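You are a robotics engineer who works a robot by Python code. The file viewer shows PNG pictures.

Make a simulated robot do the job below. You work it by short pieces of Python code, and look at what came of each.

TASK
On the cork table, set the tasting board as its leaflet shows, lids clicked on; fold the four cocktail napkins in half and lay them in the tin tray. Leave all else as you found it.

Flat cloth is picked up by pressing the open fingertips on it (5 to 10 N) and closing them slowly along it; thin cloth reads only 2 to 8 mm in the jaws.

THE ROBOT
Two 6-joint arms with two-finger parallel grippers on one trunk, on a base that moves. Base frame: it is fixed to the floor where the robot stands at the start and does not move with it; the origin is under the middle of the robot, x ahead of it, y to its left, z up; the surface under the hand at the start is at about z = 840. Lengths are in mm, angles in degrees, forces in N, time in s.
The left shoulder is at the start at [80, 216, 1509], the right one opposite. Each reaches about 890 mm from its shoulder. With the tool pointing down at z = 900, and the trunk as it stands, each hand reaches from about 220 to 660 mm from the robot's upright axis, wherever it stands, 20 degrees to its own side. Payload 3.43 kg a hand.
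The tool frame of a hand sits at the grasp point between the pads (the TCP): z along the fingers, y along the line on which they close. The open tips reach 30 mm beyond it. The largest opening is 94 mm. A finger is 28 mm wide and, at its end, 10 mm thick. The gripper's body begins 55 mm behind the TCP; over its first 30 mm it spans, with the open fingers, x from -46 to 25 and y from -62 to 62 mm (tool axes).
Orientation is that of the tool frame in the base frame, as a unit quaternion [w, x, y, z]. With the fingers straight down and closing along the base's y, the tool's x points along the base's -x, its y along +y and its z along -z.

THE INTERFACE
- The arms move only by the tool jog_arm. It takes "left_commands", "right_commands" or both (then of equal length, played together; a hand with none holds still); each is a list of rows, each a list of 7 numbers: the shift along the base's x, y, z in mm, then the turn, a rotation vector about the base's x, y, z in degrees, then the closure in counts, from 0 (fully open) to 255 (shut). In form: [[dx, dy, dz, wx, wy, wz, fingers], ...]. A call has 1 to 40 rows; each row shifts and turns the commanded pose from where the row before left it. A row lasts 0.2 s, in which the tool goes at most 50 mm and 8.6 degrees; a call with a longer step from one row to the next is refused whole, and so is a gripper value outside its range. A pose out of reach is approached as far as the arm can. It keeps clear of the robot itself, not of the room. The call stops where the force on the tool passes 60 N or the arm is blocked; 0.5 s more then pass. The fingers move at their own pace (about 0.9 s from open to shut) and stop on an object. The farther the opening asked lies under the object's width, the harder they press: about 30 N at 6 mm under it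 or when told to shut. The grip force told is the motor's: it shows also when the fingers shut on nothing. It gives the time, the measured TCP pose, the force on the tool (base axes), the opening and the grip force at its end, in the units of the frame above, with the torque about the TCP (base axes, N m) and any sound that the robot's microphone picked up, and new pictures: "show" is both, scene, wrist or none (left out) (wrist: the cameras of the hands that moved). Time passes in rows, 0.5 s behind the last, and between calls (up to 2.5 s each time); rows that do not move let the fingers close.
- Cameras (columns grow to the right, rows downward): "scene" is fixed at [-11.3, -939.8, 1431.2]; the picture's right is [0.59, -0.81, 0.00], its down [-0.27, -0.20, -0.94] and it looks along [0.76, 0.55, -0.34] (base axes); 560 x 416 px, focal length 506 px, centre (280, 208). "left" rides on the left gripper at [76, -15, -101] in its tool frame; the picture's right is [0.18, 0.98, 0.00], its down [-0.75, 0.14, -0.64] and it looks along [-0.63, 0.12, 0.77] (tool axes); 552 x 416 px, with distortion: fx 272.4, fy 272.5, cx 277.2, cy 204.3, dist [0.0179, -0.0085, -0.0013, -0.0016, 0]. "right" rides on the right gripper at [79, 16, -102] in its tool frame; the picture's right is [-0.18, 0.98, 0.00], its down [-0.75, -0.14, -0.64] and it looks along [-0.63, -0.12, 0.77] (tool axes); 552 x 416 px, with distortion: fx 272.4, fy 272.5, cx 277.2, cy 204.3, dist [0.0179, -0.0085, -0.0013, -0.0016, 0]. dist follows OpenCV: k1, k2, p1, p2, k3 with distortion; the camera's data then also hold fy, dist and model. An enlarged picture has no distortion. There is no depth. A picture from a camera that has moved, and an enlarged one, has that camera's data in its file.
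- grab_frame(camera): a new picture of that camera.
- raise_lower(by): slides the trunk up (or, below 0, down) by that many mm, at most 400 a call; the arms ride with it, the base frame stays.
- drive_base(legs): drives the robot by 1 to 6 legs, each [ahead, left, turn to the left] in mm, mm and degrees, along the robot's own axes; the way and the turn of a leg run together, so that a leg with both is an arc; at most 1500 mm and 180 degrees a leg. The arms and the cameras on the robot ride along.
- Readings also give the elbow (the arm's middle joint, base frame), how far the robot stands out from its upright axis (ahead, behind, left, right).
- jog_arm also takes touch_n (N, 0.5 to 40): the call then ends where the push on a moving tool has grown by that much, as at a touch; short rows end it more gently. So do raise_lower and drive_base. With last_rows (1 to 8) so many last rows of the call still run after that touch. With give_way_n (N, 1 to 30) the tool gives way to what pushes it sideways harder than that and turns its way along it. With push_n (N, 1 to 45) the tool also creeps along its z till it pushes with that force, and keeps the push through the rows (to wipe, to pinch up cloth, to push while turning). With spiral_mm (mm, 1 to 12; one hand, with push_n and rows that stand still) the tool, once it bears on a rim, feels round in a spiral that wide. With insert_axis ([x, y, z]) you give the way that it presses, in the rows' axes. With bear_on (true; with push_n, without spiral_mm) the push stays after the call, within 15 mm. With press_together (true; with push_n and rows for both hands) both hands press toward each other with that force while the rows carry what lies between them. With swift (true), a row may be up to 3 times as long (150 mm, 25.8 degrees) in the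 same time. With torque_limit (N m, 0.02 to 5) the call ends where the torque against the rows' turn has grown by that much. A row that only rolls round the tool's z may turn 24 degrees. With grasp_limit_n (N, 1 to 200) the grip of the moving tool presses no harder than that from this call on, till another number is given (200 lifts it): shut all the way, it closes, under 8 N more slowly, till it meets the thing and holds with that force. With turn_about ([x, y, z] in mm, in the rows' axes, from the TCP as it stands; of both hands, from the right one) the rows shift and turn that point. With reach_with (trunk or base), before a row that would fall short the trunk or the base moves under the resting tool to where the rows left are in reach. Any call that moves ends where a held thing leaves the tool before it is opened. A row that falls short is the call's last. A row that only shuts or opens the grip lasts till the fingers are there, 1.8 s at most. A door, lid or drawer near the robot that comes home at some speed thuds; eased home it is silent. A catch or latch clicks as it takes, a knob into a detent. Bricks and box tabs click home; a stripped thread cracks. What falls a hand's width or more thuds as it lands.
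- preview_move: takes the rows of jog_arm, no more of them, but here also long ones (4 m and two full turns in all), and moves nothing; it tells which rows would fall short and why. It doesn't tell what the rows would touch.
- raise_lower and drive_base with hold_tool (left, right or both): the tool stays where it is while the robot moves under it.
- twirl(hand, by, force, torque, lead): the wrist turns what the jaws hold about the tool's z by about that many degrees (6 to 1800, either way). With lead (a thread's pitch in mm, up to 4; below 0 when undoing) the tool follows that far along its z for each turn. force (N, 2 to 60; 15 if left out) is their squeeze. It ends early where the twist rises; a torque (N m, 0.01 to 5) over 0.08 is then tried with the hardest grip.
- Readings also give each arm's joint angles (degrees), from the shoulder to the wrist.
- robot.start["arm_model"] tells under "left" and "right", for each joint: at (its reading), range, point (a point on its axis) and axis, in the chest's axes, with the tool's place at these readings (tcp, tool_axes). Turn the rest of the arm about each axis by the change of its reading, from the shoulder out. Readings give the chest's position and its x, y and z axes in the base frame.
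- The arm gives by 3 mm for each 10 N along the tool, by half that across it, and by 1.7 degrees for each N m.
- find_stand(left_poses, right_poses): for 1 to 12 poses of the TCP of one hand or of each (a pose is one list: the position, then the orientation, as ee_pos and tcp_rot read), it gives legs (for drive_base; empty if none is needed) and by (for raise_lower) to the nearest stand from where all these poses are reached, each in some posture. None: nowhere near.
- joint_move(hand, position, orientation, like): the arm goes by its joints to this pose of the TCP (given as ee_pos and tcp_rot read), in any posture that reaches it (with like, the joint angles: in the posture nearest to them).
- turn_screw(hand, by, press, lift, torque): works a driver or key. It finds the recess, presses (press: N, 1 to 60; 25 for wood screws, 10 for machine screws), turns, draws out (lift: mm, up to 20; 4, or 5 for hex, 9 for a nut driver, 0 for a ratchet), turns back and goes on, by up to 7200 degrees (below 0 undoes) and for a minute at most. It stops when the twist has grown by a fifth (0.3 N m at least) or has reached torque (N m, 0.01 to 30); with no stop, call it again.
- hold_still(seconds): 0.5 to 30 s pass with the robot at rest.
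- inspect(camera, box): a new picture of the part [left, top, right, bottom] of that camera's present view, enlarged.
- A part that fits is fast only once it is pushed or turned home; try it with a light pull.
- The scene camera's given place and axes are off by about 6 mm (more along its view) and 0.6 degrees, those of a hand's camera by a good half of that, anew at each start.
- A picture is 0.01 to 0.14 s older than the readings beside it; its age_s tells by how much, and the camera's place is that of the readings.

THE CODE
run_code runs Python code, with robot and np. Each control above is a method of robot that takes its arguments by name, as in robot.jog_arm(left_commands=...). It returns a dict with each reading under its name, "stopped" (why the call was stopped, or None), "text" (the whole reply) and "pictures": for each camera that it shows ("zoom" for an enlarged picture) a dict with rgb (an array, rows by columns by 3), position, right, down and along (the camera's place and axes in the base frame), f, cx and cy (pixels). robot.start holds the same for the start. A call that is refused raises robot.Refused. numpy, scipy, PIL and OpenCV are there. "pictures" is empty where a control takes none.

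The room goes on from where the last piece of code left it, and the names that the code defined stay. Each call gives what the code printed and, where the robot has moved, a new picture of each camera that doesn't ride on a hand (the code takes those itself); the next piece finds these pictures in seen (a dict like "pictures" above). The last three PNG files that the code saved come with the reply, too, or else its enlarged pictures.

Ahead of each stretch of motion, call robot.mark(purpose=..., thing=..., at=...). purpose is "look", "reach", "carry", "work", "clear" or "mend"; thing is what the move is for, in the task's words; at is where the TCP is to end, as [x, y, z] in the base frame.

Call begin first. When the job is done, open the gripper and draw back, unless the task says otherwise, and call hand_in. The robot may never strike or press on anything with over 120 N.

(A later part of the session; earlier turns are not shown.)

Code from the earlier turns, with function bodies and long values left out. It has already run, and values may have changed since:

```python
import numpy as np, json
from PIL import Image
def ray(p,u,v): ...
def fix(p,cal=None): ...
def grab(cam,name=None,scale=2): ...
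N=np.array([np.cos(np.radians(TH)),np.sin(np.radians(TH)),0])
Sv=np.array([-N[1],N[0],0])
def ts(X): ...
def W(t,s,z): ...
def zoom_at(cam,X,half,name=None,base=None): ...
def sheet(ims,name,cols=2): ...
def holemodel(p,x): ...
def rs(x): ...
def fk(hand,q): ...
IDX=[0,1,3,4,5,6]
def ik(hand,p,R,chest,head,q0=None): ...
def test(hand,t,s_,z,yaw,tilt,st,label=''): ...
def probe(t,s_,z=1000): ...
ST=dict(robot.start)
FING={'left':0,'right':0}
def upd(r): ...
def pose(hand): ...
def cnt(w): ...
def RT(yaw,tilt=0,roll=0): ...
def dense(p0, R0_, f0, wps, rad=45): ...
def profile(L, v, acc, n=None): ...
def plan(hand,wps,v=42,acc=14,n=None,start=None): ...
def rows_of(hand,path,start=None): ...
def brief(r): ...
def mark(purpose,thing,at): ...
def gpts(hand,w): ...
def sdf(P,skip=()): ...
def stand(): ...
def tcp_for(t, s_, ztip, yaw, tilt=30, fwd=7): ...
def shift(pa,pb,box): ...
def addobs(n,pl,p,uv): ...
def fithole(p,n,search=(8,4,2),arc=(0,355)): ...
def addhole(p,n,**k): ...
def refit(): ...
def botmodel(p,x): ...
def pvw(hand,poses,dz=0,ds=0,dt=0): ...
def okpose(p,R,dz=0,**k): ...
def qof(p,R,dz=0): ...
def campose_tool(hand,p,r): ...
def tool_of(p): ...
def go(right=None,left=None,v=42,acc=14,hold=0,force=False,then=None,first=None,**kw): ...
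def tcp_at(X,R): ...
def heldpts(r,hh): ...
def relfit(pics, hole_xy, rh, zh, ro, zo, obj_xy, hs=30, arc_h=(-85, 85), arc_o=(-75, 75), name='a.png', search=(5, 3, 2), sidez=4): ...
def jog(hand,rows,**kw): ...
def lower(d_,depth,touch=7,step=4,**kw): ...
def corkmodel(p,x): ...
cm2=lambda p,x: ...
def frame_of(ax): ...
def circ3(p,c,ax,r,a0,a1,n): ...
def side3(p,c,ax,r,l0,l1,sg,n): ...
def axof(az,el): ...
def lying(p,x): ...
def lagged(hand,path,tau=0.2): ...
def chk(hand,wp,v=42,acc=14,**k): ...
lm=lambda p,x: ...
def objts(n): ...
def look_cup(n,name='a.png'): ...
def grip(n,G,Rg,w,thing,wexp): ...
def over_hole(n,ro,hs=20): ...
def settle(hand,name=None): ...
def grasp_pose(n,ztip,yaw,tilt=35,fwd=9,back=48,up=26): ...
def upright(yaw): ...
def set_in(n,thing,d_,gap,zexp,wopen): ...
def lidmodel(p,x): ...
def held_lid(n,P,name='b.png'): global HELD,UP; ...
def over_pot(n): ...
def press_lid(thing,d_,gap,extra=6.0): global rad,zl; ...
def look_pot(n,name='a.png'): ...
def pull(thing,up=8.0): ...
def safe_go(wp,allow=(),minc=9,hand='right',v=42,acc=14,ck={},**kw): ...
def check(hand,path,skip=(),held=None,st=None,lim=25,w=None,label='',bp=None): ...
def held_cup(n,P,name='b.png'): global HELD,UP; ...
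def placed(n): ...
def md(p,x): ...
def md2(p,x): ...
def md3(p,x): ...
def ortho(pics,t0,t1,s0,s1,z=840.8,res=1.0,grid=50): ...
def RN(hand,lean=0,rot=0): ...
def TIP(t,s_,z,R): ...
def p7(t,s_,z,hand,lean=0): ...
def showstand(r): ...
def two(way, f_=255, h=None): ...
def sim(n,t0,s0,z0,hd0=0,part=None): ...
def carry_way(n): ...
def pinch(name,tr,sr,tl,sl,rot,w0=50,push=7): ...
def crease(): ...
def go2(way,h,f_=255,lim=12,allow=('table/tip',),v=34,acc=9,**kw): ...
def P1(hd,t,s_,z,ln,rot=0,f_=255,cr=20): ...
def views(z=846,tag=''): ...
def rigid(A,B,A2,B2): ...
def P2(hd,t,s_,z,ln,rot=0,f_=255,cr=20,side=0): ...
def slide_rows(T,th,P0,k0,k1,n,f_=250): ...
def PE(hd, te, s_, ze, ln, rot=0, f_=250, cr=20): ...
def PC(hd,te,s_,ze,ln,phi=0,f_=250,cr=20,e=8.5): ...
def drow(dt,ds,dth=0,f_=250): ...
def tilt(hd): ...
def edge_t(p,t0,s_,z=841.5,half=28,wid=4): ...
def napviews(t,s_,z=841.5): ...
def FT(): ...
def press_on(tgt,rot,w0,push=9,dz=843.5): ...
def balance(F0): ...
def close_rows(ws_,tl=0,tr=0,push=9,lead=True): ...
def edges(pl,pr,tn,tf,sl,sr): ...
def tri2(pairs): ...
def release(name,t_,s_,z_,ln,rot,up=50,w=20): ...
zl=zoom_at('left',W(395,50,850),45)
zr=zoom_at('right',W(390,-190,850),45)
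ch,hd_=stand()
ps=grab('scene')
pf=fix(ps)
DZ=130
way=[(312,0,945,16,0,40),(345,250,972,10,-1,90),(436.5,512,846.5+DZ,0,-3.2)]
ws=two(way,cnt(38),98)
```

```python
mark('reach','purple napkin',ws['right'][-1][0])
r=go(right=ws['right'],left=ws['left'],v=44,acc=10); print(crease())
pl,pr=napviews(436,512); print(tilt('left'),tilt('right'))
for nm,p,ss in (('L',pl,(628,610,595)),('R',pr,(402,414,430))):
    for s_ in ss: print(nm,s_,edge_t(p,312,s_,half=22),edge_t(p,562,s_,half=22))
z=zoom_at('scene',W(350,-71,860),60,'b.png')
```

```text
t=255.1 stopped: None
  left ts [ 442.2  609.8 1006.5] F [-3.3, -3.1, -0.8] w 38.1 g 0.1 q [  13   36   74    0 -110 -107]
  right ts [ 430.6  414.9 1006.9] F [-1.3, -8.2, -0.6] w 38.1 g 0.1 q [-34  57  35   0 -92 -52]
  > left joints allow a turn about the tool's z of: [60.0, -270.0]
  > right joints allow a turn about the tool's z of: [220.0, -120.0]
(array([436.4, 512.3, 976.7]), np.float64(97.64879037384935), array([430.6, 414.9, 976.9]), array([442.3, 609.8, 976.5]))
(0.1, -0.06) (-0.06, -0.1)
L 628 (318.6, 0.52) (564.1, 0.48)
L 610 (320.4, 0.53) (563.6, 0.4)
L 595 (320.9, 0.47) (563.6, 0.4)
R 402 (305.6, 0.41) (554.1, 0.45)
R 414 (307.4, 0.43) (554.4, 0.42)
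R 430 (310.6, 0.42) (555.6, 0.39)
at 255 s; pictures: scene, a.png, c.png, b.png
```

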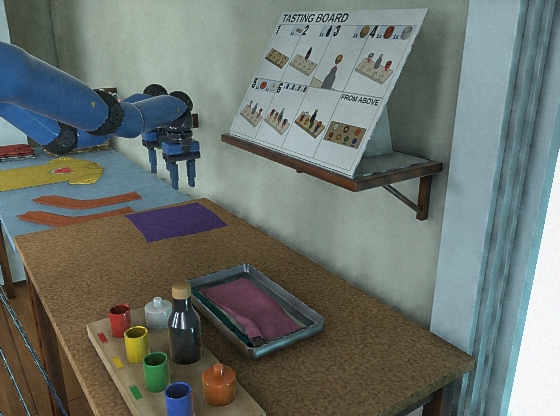

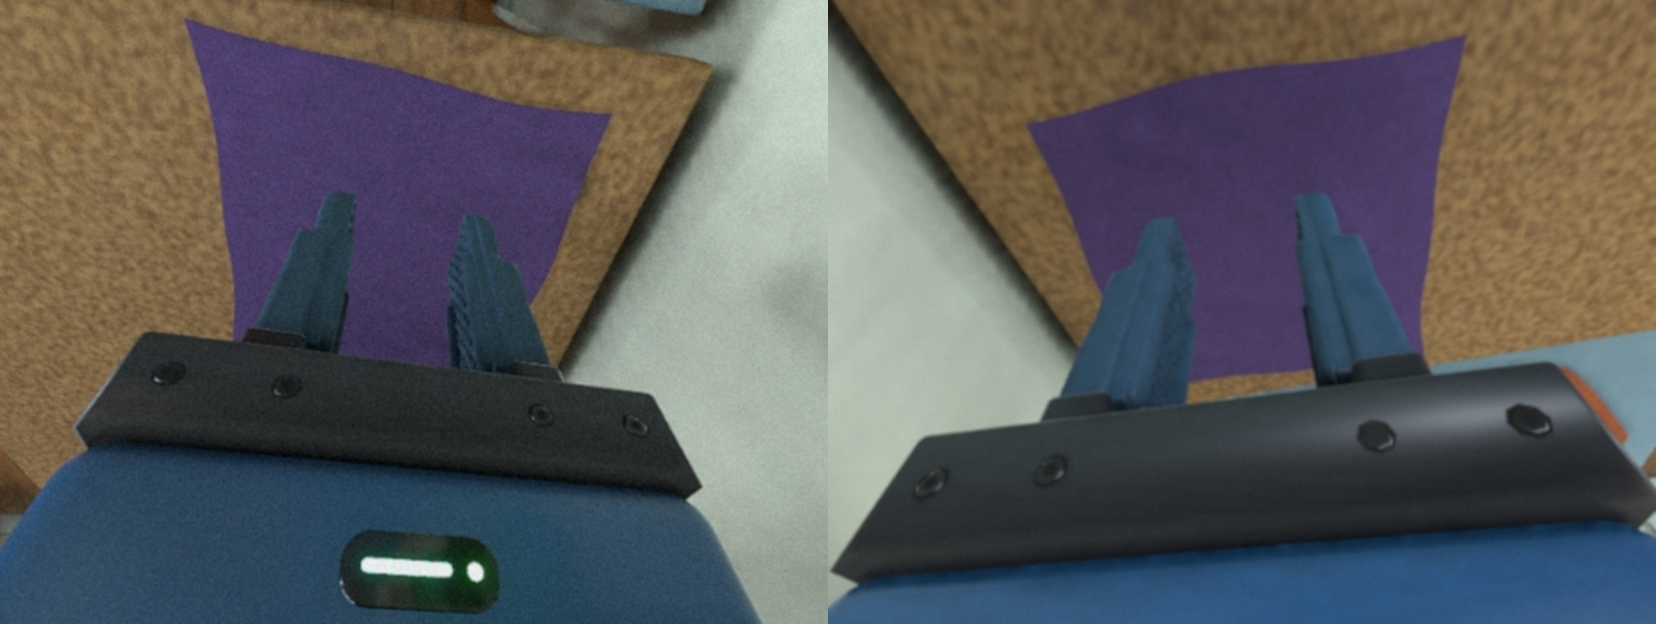

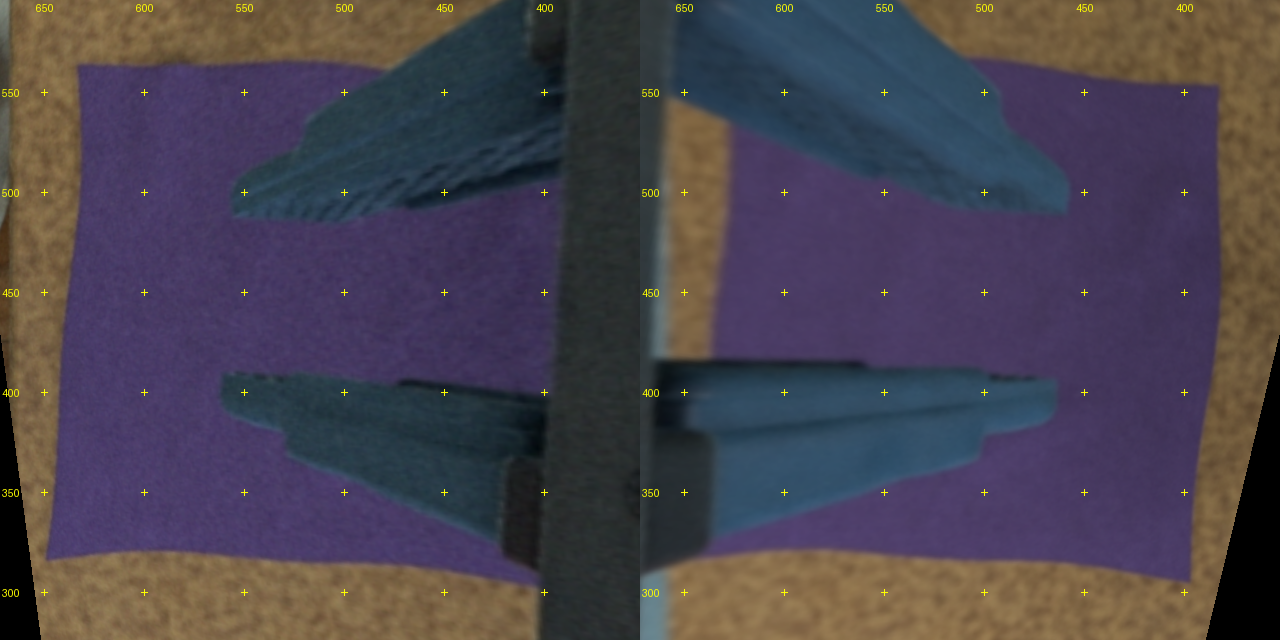

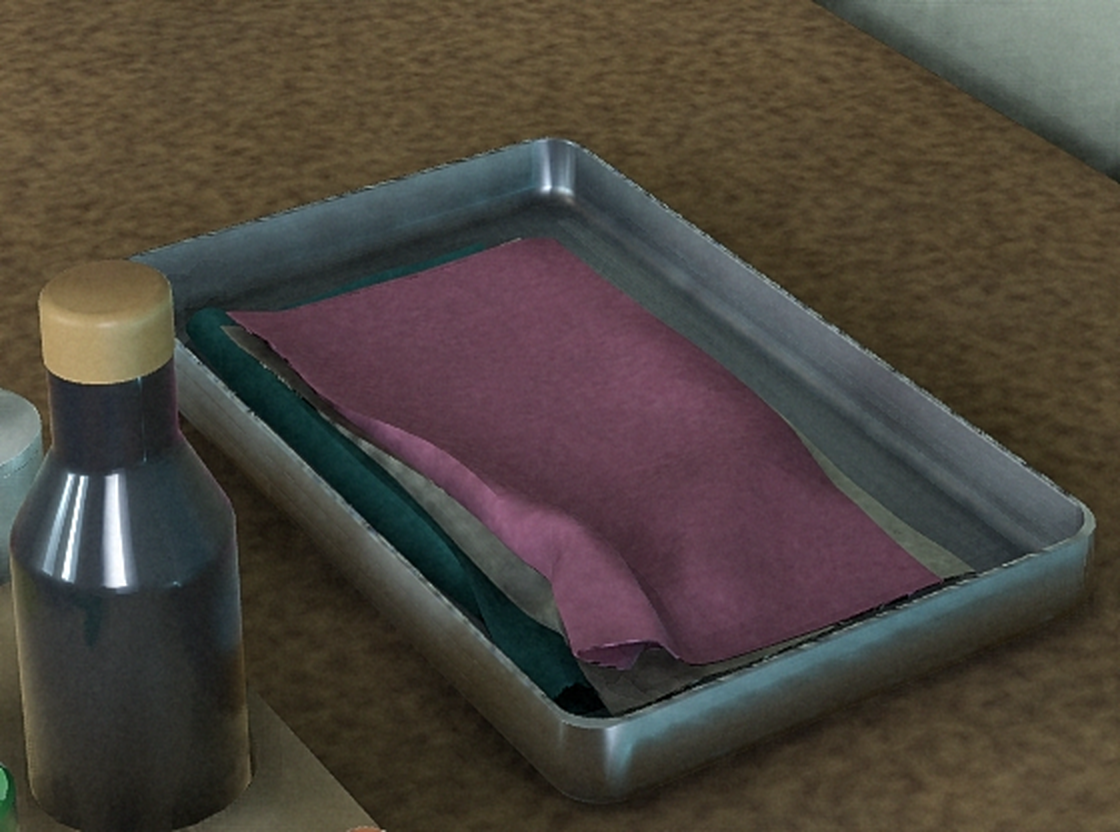

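```python
mark('reach','purple napkin',pose('right')[0]-[0,0,129])
r=upd(robot.raise_lower(by=-129)); brief(r); print(crease(),stand())
pl,pr=napviews(436,512); print(tilt('left'),tilt('right')); F0=FT()
E0=edges(pl,pr,(320,308),(563,554),610,414); print(E0,E0.mean(1))
```

```text
t=257.3 stopped: None
  left ts [442.5 609.9 878.1] F [-3.5, -1.8, -0.7] w 38.1 g 0.0 q [  13   36   73    0 -110 -107]
  right ts [431.  414.5 878.6] F [0.8, -5.8, -0.2] w 38.1 g 0.0 q [-34  57  35   0 -91 -52]
(array([436.8, 512.2, 848.4]), np.float64(97.9401091055992), array([431. , 414.5, 848.6]), array([442.6, 610. , 848.1])) (array([ 328.6,  162.9, 1280.6]), -19.177831593568254)
(0.22, 0.13) (0.1, -0.06)
[[321.8 562.4]
 [309.4 553.6]] [442.1 431.5]
at 257 s; pictures: scene, a.png, c.png
```

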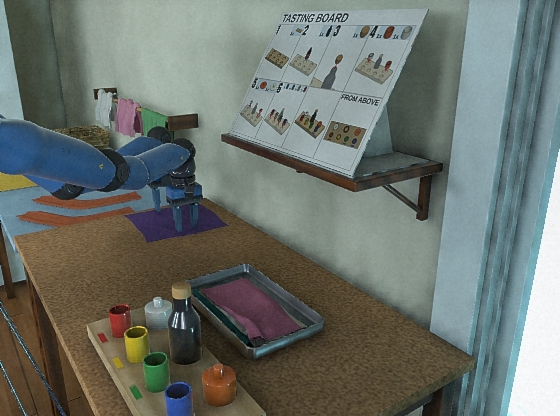

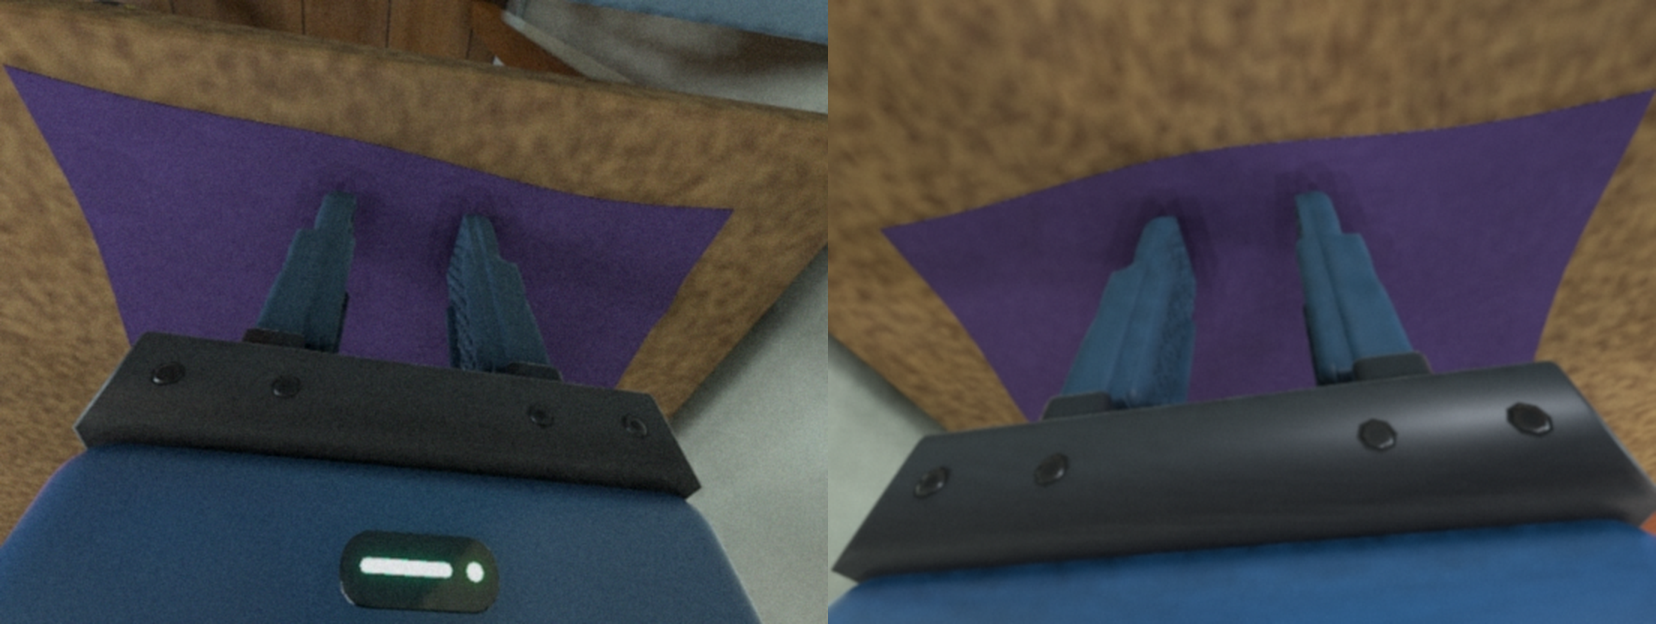

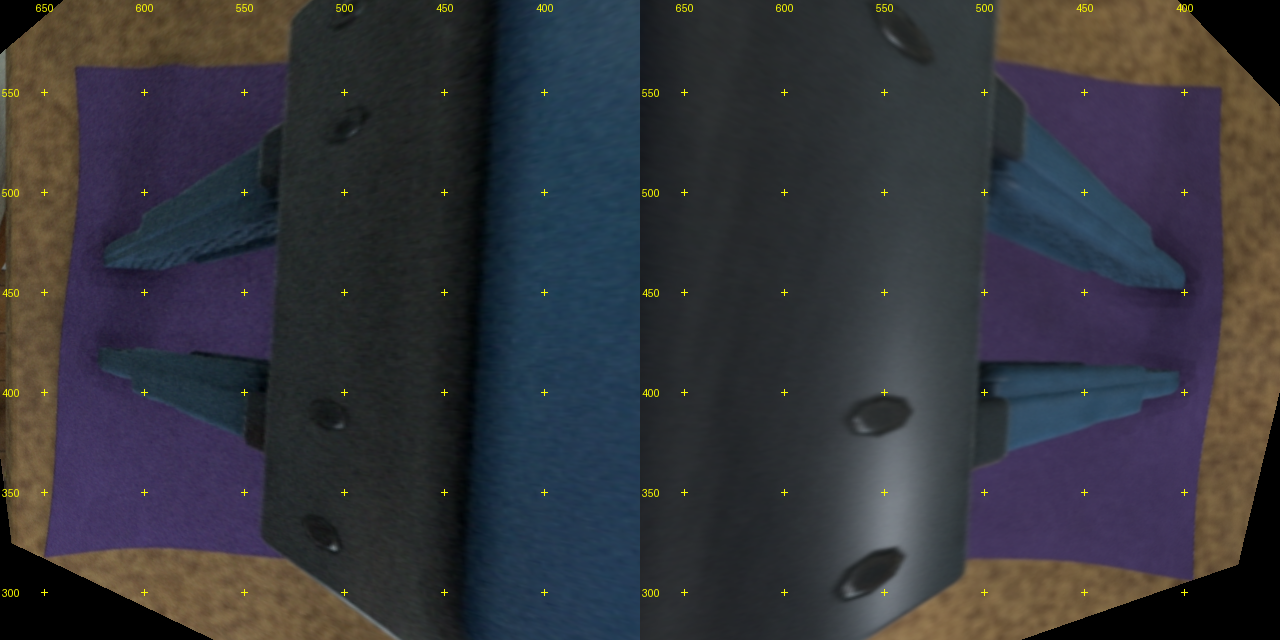

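```python
mark('work','purple napkin',TIP(430.6,413.5,841.5,RN('right')))
FING['left']=FING['right']=float(round(cnt(38)))
r=press_on({'left':(441,609.5),'right':(430.4,413.7)},-3.1,38,push=8); print(crease()); balance(F0)
ok=all(5<ST[hd+'_force'][2]-F0[hd][0][2]<13 and abs(tilt(hd)[0])<.45 for hd in('left','right'))
if ok:
    r=close_rows([31.5,25,18.5],push=8); balance(F0)
    pl,pr=napviews(436,512); E1=edges(pl,pr,E0[:,0]+7,E0[:,1]-7,610,414); print(E1-E0,E1.mean(1),crease())
```

```text
t=258.4 stopped: None
  left ts [440.8 609.7 871.2] F [-1.0, -2.5, 8.6] w 37.7 g 0.2 q [  13   36   72    0 -108 -107]
  right ts [430.4 413.8 871.5] F [1.2, -6.7, 7.6] w 38.1 g 0.1 q [-34  57  32   0 -90 -52]
  > left joints allow a turn about the tool's z of: [60.0, -270.0]
  > right joints allow a turn about the tool's z of: [220.0, -120.0]
(array([435.6, 511.7, 841.4]), np.float64(98.08464901377643), array([430.4, 413.7, 841.5]), array([440.9, 609.6, 841.2]))
left dF [ 2.5 -0.7  9.3] dT.s 0.033 dT.t 0.063 centre of push t -4 s +7 tilt (0.1, -0.06)
right dF [ 0.4 -0.9  7.8] dT.s 0.178 dT.t -0.127 centre of push t -23 s -16 tilt (0.1, -0.06)
t=261.2 stopped: None
  left ts [440.  609.4 871.2] F [-4.1, -3.2, 7.4] w 21.1 g 0.0 q [  13   36   73    0 -109 -107]
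  right ts [429.6 414.4 871.5] F [0.8, -5.1, 7.4] w 18.0 g 0.2 q [-34  57  32   0 -90 -52]
  > left joints allow a turn about the tool's z of: [60.0, -270.0]
  > right joints allow a turn about the tool's z of: [220.0, -120.0]
left dF [-0.6 -1.4  8.1] dT.s -0.078 dT.t 0.049 centre of push t +10 s +6 tilt (0.0, 0.0)
right dF [0.  0.7 7.6] dT.s -0.036 dT.t -0.072 centre of push t +5 s -9 tilt (0.13, -0.22)
[[ 3.4 -9.8]
 [ 8.5 -8.4]] [438.9 431.6] (array([434.8, 511.8, 841.4]), np.float64(97.69682034565182), array([429.7, 414.2, 841.5]), array([440. , 609.4, 841.2]))
at 261 s; pictures: scene, a.png, c.png
```

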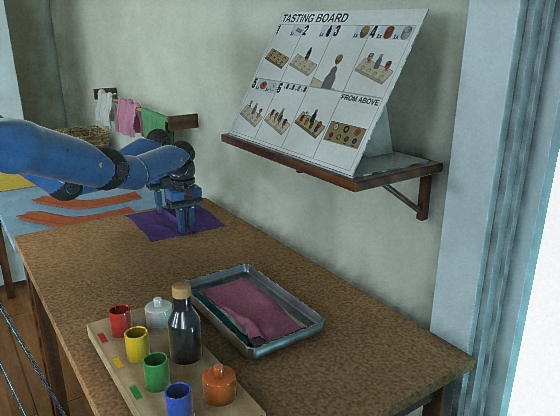

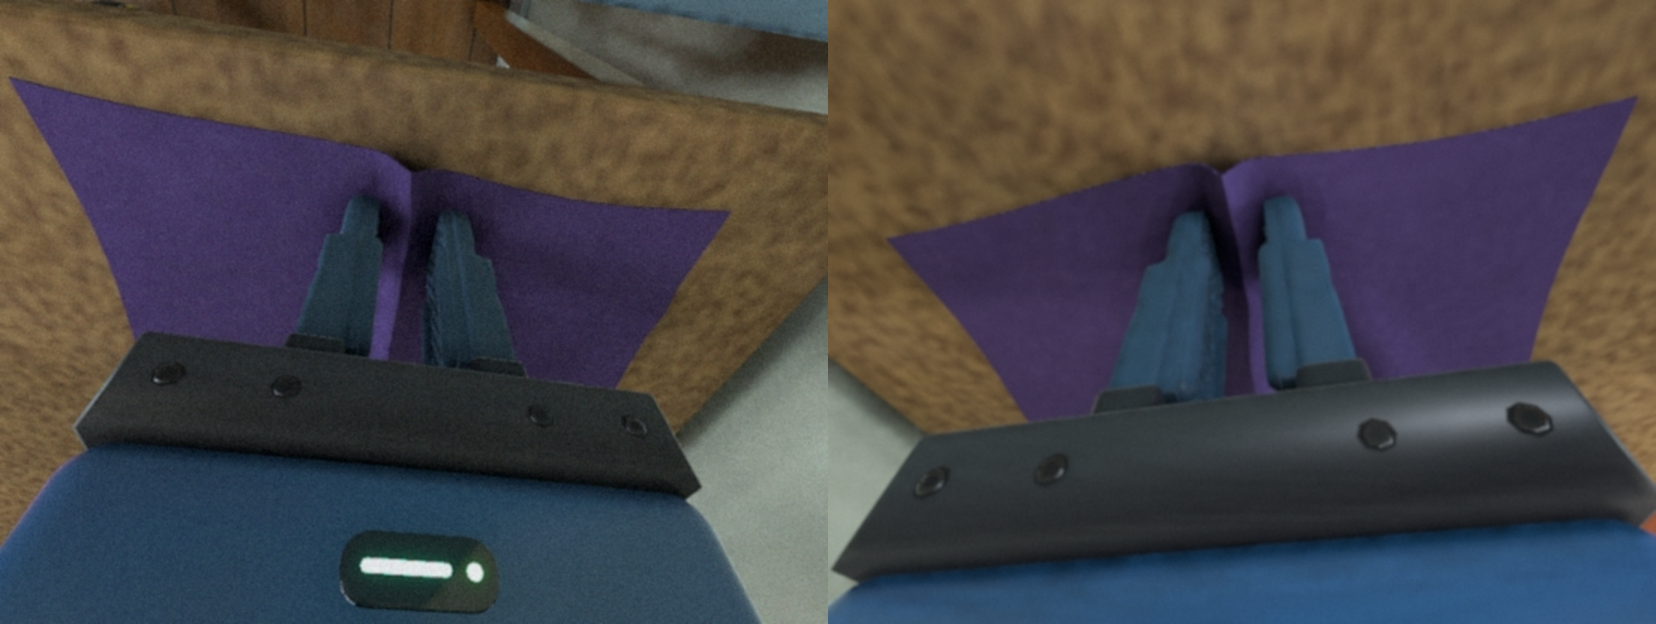

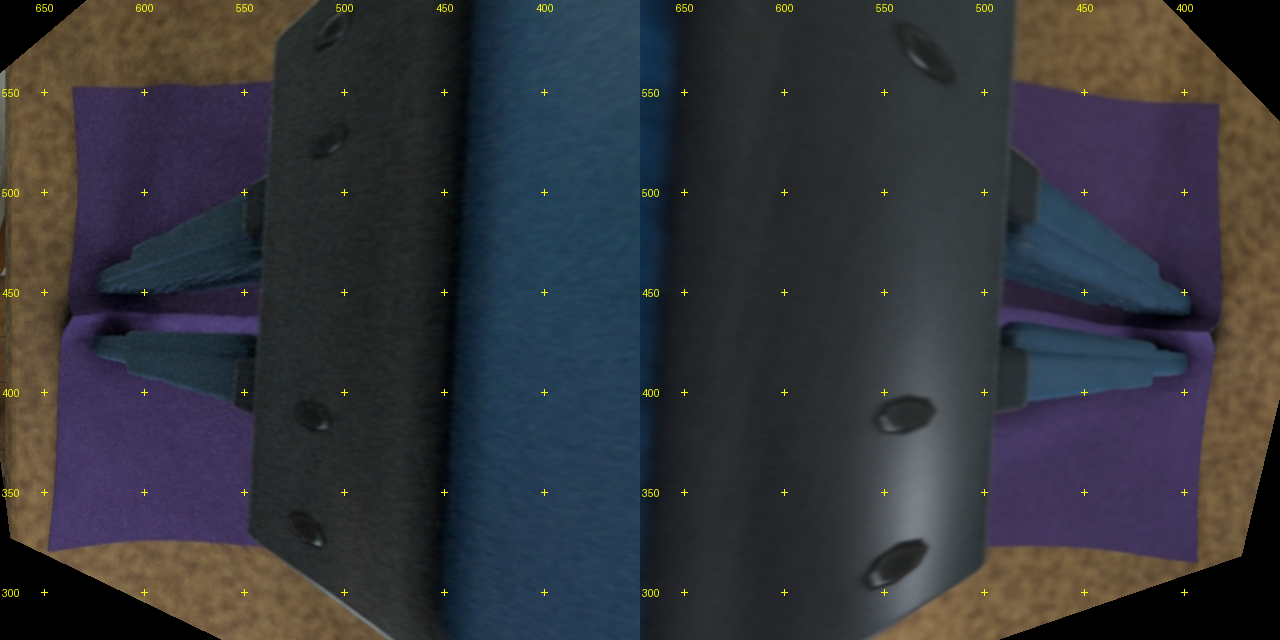

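```python
r=close_rows([11.5,5,0,0],push=6.5)
pl,pr=napviews(436,512); E2=edges(pl,pr,E1[:,0]+7,E1[:,1]-7,610,414); print(E2-E0,E2.mean(1),crease())
```

```text
t=263.4 stopped: None
  left ts [440.  609.5 871.2] F [-3.8, -3.0, 7.0] w 2.0 g 30.3 q [  13   36   73    0 -109 -107]
  right ts [429.9 414.1 871.5] F [0.1, -4.8, 6.1] w 2.0 g 30.0 q [-34  57  32   0 -90 -52]
  > left joints allow a turn about the tool's z of: [60.0, -270.0]
  > right joints allow a turn about the tool's z of: [220.0, -120.0]
[[ 10.4 -17. ]
 [ 14.7 -15.5]] [438.7 431.1] (array([435. , 511.8, 841.4]), np.float64(97.76243365384036), array([430. , 414.2, 841.5]), array([440.1, 609.5, 841.2]))
at 263 s; pictures: scene, a.png, c.png
```

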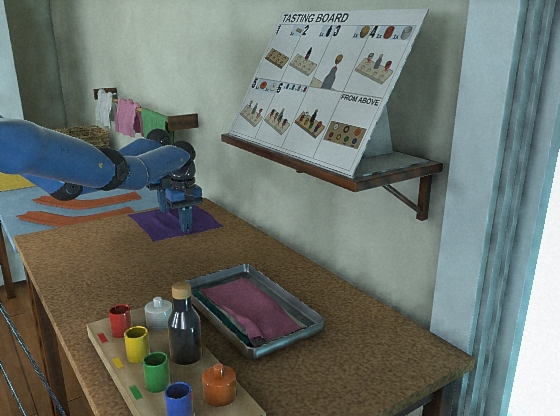

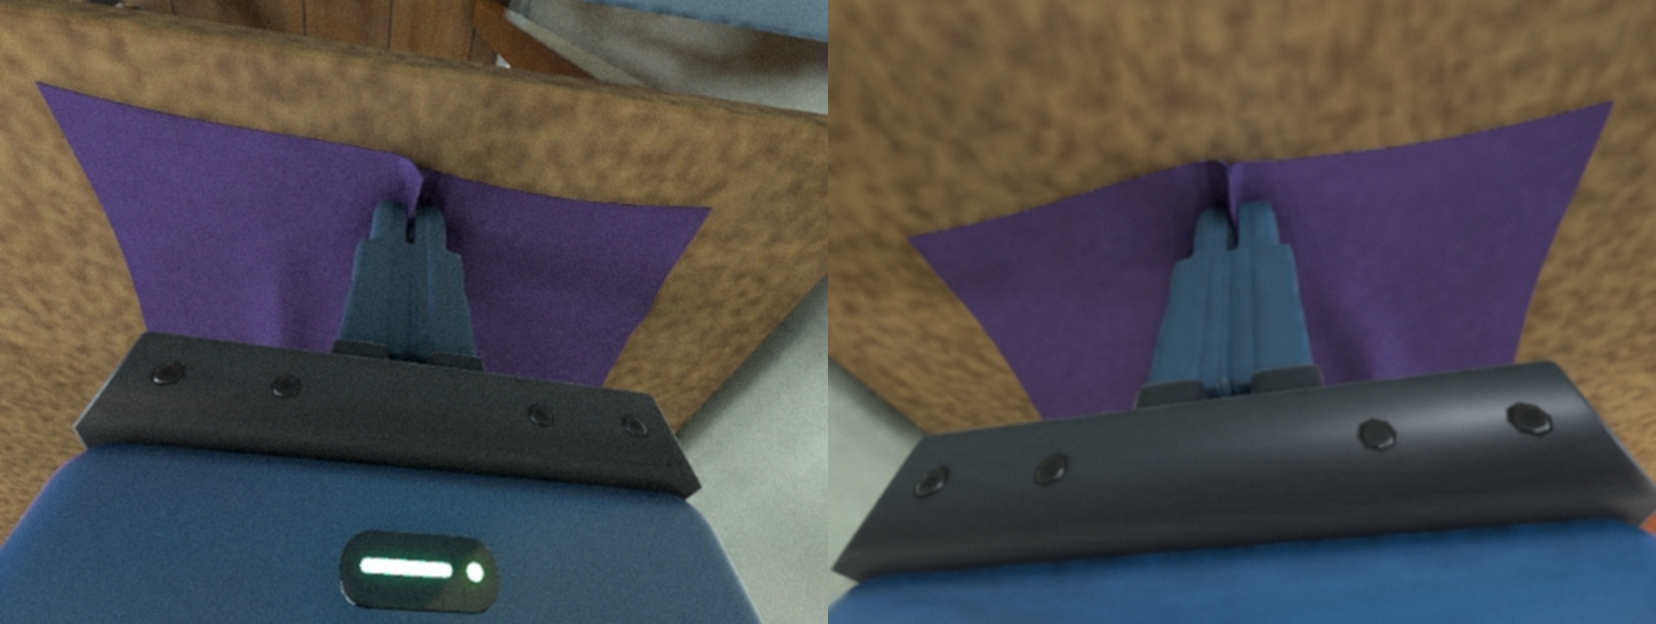

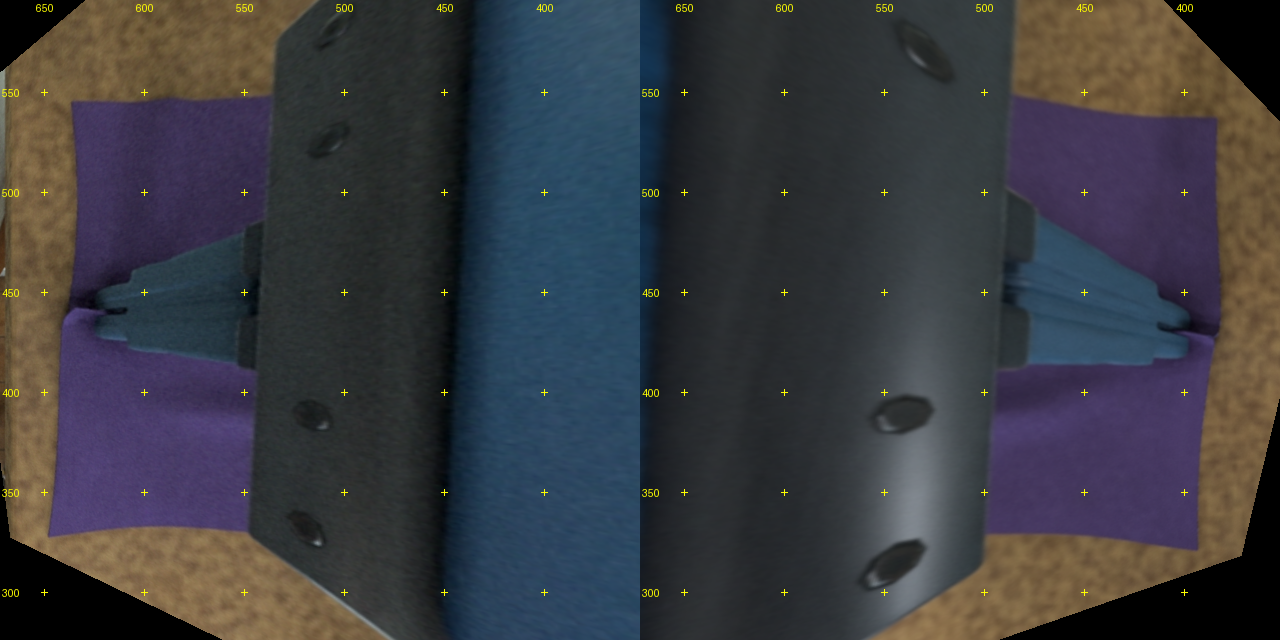

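```python
FING['left']=FING['right']=255; h=crease()[1]
mark('carry','purple napkin',pose('right')[0]+[0,0,129])
r=upd(robot.raise_lower(by=129)); brief(r); print(crease())
way=[(412,370,985,24,-1.5,60),(408,240,998,31,0,50),(412,-30,998,31,0,40),(425,-70,988,31,0,10)]
ws=two(way,255,h)
for hd in ws: chk(hd,ws[hd],v=36,acc=8,lim=30,label=hd,w=4)
if all(1.5<ST[hd+'_gripper_width']<5 for hd in ws):
    mark('carry','purple napkin',ws['right'][-1][0])
    r=go2(way,h,v=36,acc=8,hold=2,lim=15)
pl=grab('left'); pr=grab('right')
sheet([Image.fromarray(p['rgb']).resize((828,624),Image.LANCZOS) for p in (pl,pr)],'a.png')
z=zoom_at('scene',W(400,-71,910),65,'b.png')
```

```text
t=265.5 stopped: None
  left ts [440.9 609.8 995.3] F [-4.2, -3.4, -0.8] w 2.0 g 30.1 q [  13   36   72    0 -108 -107]
  right ts [430.6 413.8 995.8] F [-1.1, -6.1, -1.6] w 2.0 g 30.2 q [-34  57  33   0 -90 -52]
(array([435.7, 511.7, 965.6]), np.float64(98.0033101315042), array([430.5, 413.9, 965.8]), array([440.8, 609.6, 965.3]))
left n 21 ikerr 0 qmin [ -49   13   52  -23 -108 -106] qmax [ 13  46 108   2 -77 -41] | shelf/body 19@20
left lag n 24 ikerr 0 qmin [ -49   13   52  -23 -108 -106] qmax [ 13  46 108   2 -77 -41] | shelf/body 19@23
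right n 21 ikerr 0 qmin [ -34   10   37  -11  -99 -115] qmax [ 29  55 113  14 -89 -52] | shelf/body 19@20
right lag n 24 ikerr 0 qmin [ -34   10   35  -11  -99 -115] qmax [ 29  56 113  14 -89 -52] | shelf/body 19@23
left n 21 ikerr 0 qmin [ -49   13   52  -23 -108 -106] qmax [ 13  46 108   2 -77 -41] | shelf/body 19@20
right n 21 ikerr 0 qmin [ -34   10   37  -11  -99 -115] qmax [ 29  55 113  14 -89 -52] | shelf/body 19@20
t=270.8 stopped: None
  left ts [ 408.6   27.3 1014.2] F [-4.6, -3.6, -2.4] w 2.0 g 30.3 q [-49  46  52 -23 -78 -41]
  right ts [ 409.7 -167.5 1014.4] F [-1.2, -3.8, -0.9] w 2.0 g 29.5 q [  29   19   98   14  -89 -115]
  > left joints allow a turn about the tool's z of: [130.0, -210.0]
  > right joints allow a turn about the tool's z of: [280.0, -50.0]
crease (array([424.5, -70.1, 988.5]), np.float64(97.48407604108274), array([ 425.1, -167.6,  988.7]), array([423.9,  27.4, 988.4]))
at 272 s; pictures: scene, a.png, b.png
```

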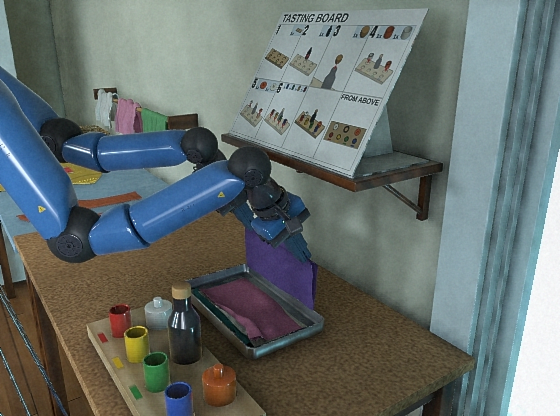

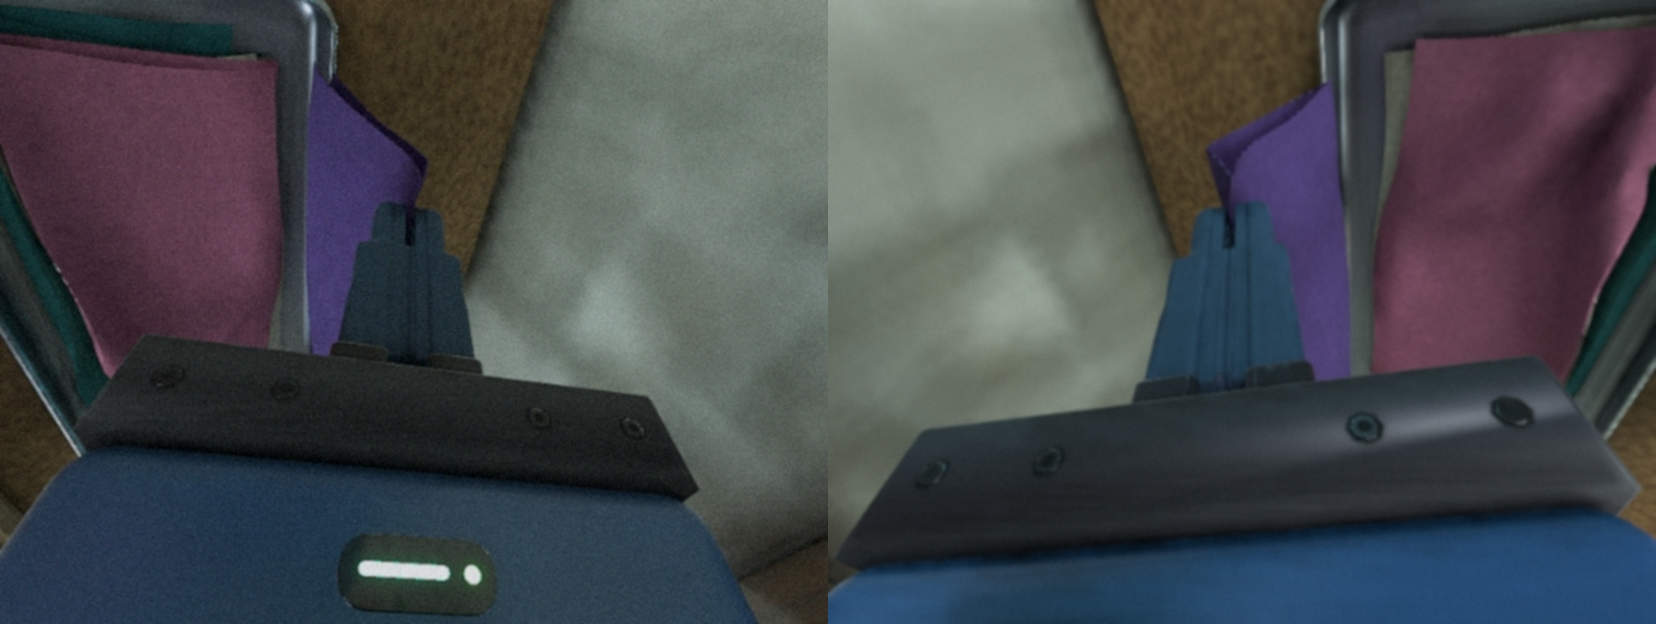

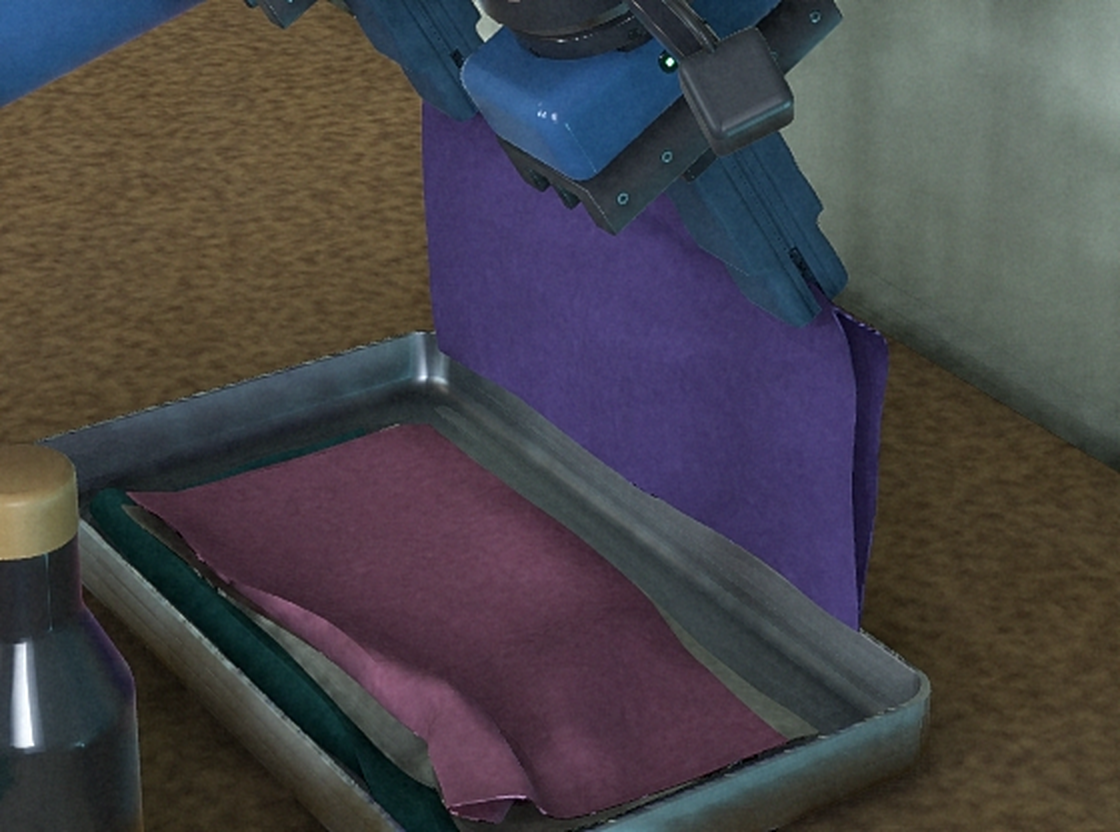

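```python
k=z['rgb'].shape[1]/1120
for nm,a,b in (('nearR',(z,858*k,631*k),(pr,(1332-828)/1.5,81/1.5)),('nearL',(z,437*k,351*k),(pl,314/1.5,66/1.5)),('pinkL',(z,428*k,425*k),(pl,277/1.5,62/1.5)),('pinkR',(z,787*k,738*k),(pr,(1416-828)/1.5,38/1.5))):
    print(nm,tri2([a,b]))
pf=fix(z)
for (u,v) in ((500,798),(447,808),(430,675)):
    o,d=ray(pf,u*k,v*k); o_=ts(o); d_=np.array([d@N,d@Sv,d[2]])
    print([(o_+d_*(zz-o_[2])/d_[2]).round() for zz in (860,870,880)])
```

```text
nearR (array([ 433.9, -191.7,  876.6]), 1.0)
nearL (array([429.4,  58.1, 872. ]), 1.7)
pinkL (array([420. ,  52.2, 845.5]), 0.9)
pinkR (array([ 400.3, -201.7,  855.1]), 1.2)
[array([ 305., -185.,  860.]), array([ 297., -198.,  870.]), array([ 290., -210.,  880.])]
[array([ 289., -181.,  860.]), array([ 282., -193.,  870.]), array([ 275., -206.,  880.])]
[array([ 322., -116.,  860.]), array([ 314., -129.,  870.]), array([ 306., -143.,  880.])]
at 272 s; pictures: none, as the robot has not moved
```

```python
lay=[(417,-70,978,30,0,6),(415,-70,960,29,0,10),(393,-70,938,26,0,20),(356,-70,907,21,0,20),(319,-70,878,15,0)]
mark('carry','purple napkin',two(lay,255,h)['right'][-1][0])
r=go2(lay,h,v=16,acc=5)
pl,pr=views(z=855); z=zoom_at('scene',W(350,-71,860),60,'b.png')
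```

```text
left n 13 ikerr 0 qmin [-52  40  48 -23 -79 -41] qmax [-49  46  52 -12 -75 -37] | shelf/body 20@0
right n 13 ikerr 0 qmin [  29   10   95    8  -92 -120] qmax [  32   19   98   14  -87 -115] | shelf/body 19@0
t=274.8 stopped: None
  left ts [312.   28.  906.6] F [-4.3, -3.6, -0.7] w 2.0 g 30.0 q [-52  40  49 -12 -79 -37]
  right ts [ 311.2 -168.3  906. ] F [1.8, -4.7, 0.2] w 2.0 g 30.2 q [  32   10   95    8  -92 -120]
  > left joints allow a turn about the tool's z of: [130.0, -210.0]
  > right joints allow a turn about the tool's z of: [290.0, -50.0]
crease (array([319.4, -70.2, 877.3]), np.float64(98.12066522682376), array([ 319. , -168.3,  877. ]), array([319.8,  27.9, 877.6]))
at 275 s; pictures: scene, a.png, c.png, b.png
```

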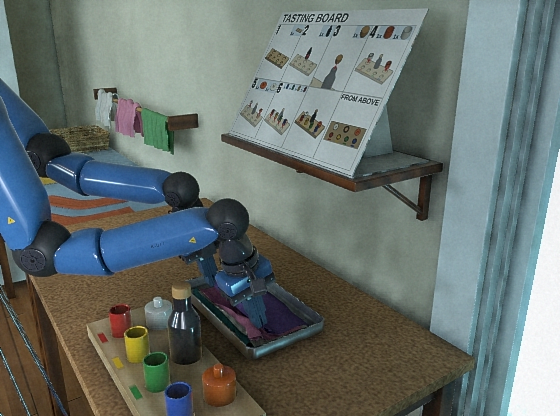

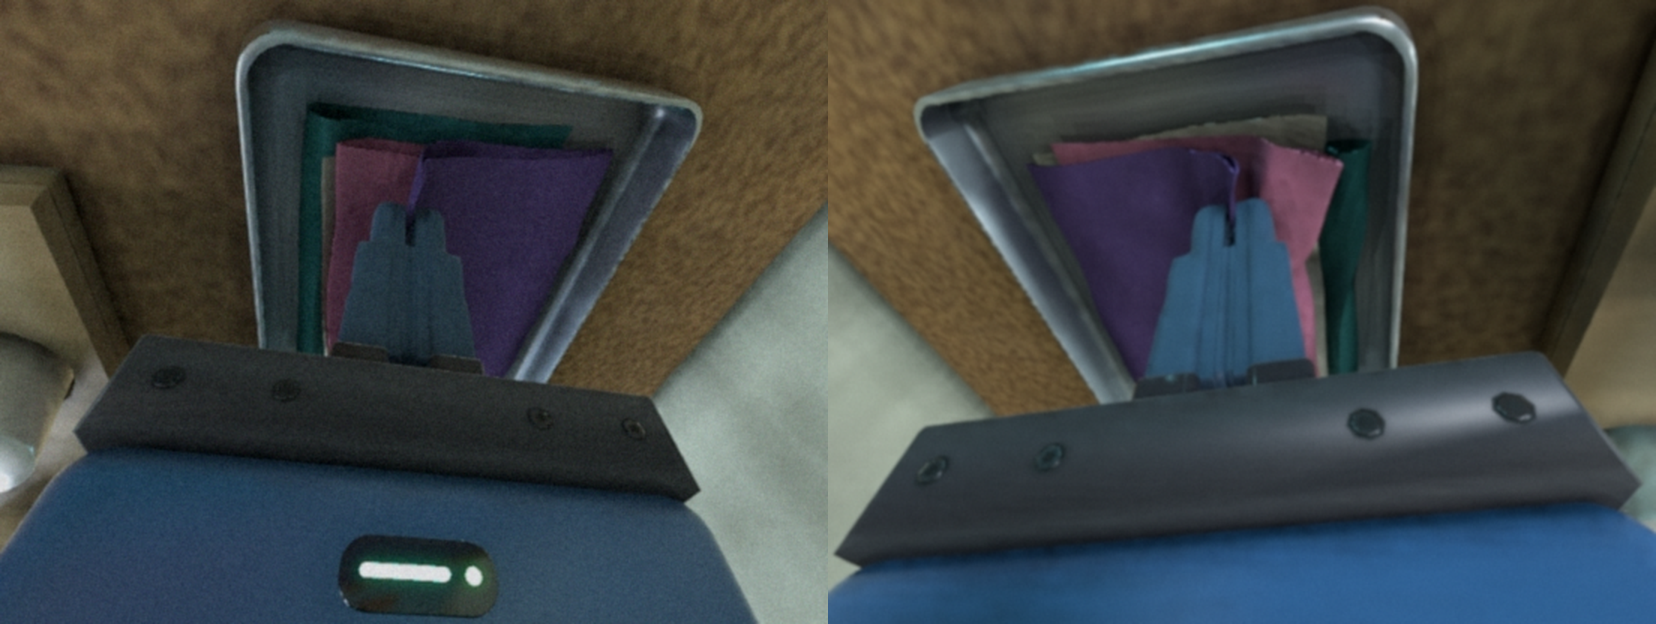

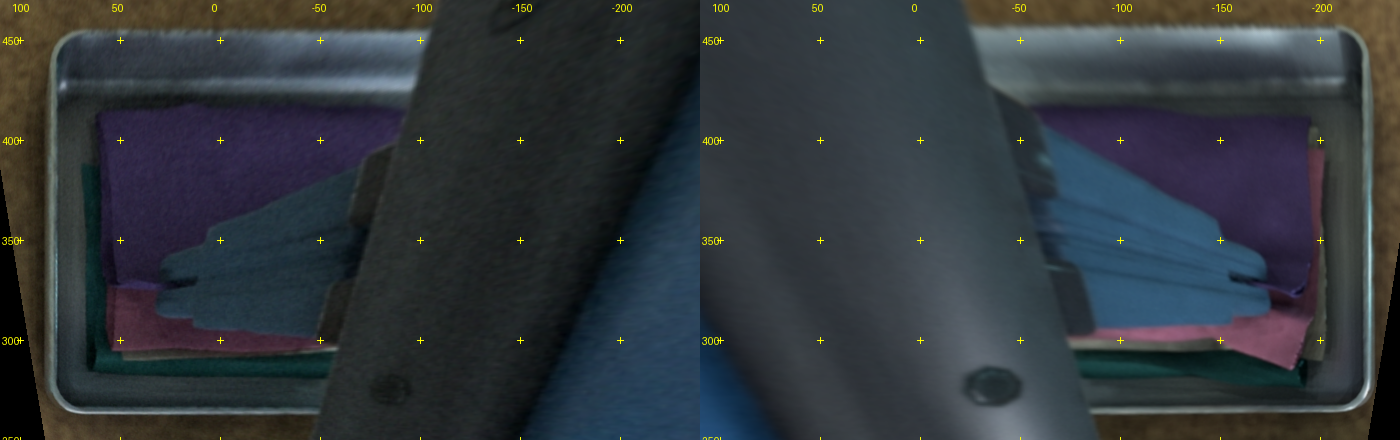

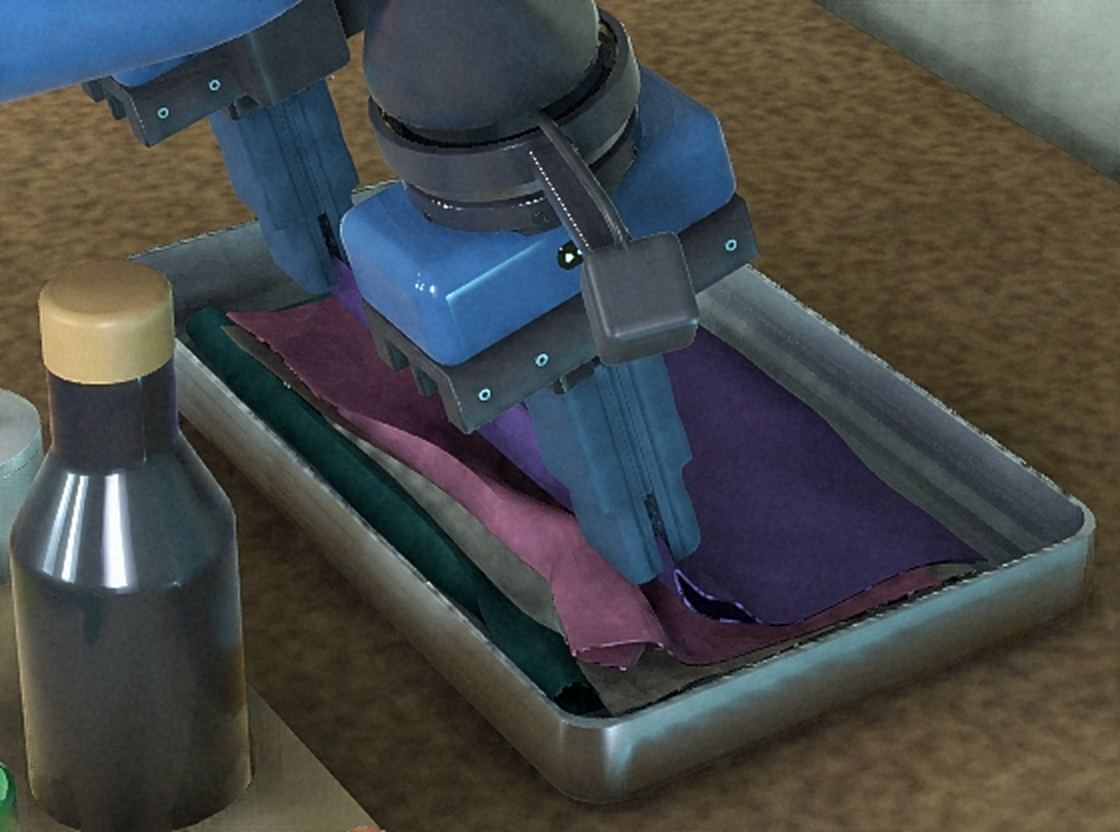

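```python
r=release('purple',315,-70,873,15,0,up=55)
pl,pr=views(z=855); z=zoom_at('scene',W(350,-71,860),60,'b.png')
zl=zoom_at('left',W(395,50,850),45); zr=zoom_at('right',W(390,-190,850),45)
sheet([Image.fromarray(p['rgb']).resize((828,624),Image.LANCZOS) for p in (zl,zr)],'a.png')
```

```text
left n 3 ikerr 0 qmin [-52  39  48 -12 -79 -37] qmax [-52  39  48 -12 -78 -37] | 
right n 3 ikerr 0 qmin [  32    9   95    8  -92 -121] qmax [  32   10   95    8  -92 -120] | 
t=276.1 stopped: None
  left ts [307.5  27.6 902.1] F [-4.0, -3.5, -0.4] w 20.1 g 0.0 q [-52  39  48 -12 -78 -36]
  right ts [ 306.5 -167.8  902.5] F [1.3, -5.8, 0.2] w 20.1 g 0.0 q [  32    9   96    8  -92 -121]
  > left joints allow a turn about the tool's z of: [130.0, -200.0]
  > right joints allow a turn about the tool's z of: [290.0, -50.0]
crease (array([314.9, -70.1, 873.4]), np.float64(97.68151459145723), array([ 314.4, -167.8,  873.5]), array([315.4,  27.6, 873.2]))
left n 6 ikerr 0 qmin [-53  34  49 -13 -90 -39] qmax [-52  39  66 -12 -79 -36] | 
right n 6 ikerr 0 qmin [  31    8   96    8 -100 -121] qmax [  32    9  106    9  -92 -118] | 
t=277.8 stopped: None
  left ts [302.4  42.8 956.8] F [-4.5, -4.1, -2.4] w 20.1 g 0.0 q [-52  35  66 -13 -90 -39]
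  right ts [ 301.9 -152.9  956.4] F [0.6, -6.0, -1.5] w 20.1 g 0.0 q [  31    8  106    9 -100 -118]
  > left joints allow a turn about the tool's z of: [130.0, -210.0]
  > right joints allow a turn about the tool's z of: [290.0, -50.0]
crease (array([310.8, -55. , 927.9]), np.float64(97.9257588060619), array([ 310.6, -152.9,  927.7]), array([311. ,  43. , 928.1]))
at 278 s; pictures: scene, c.png, b.png, a.png
```

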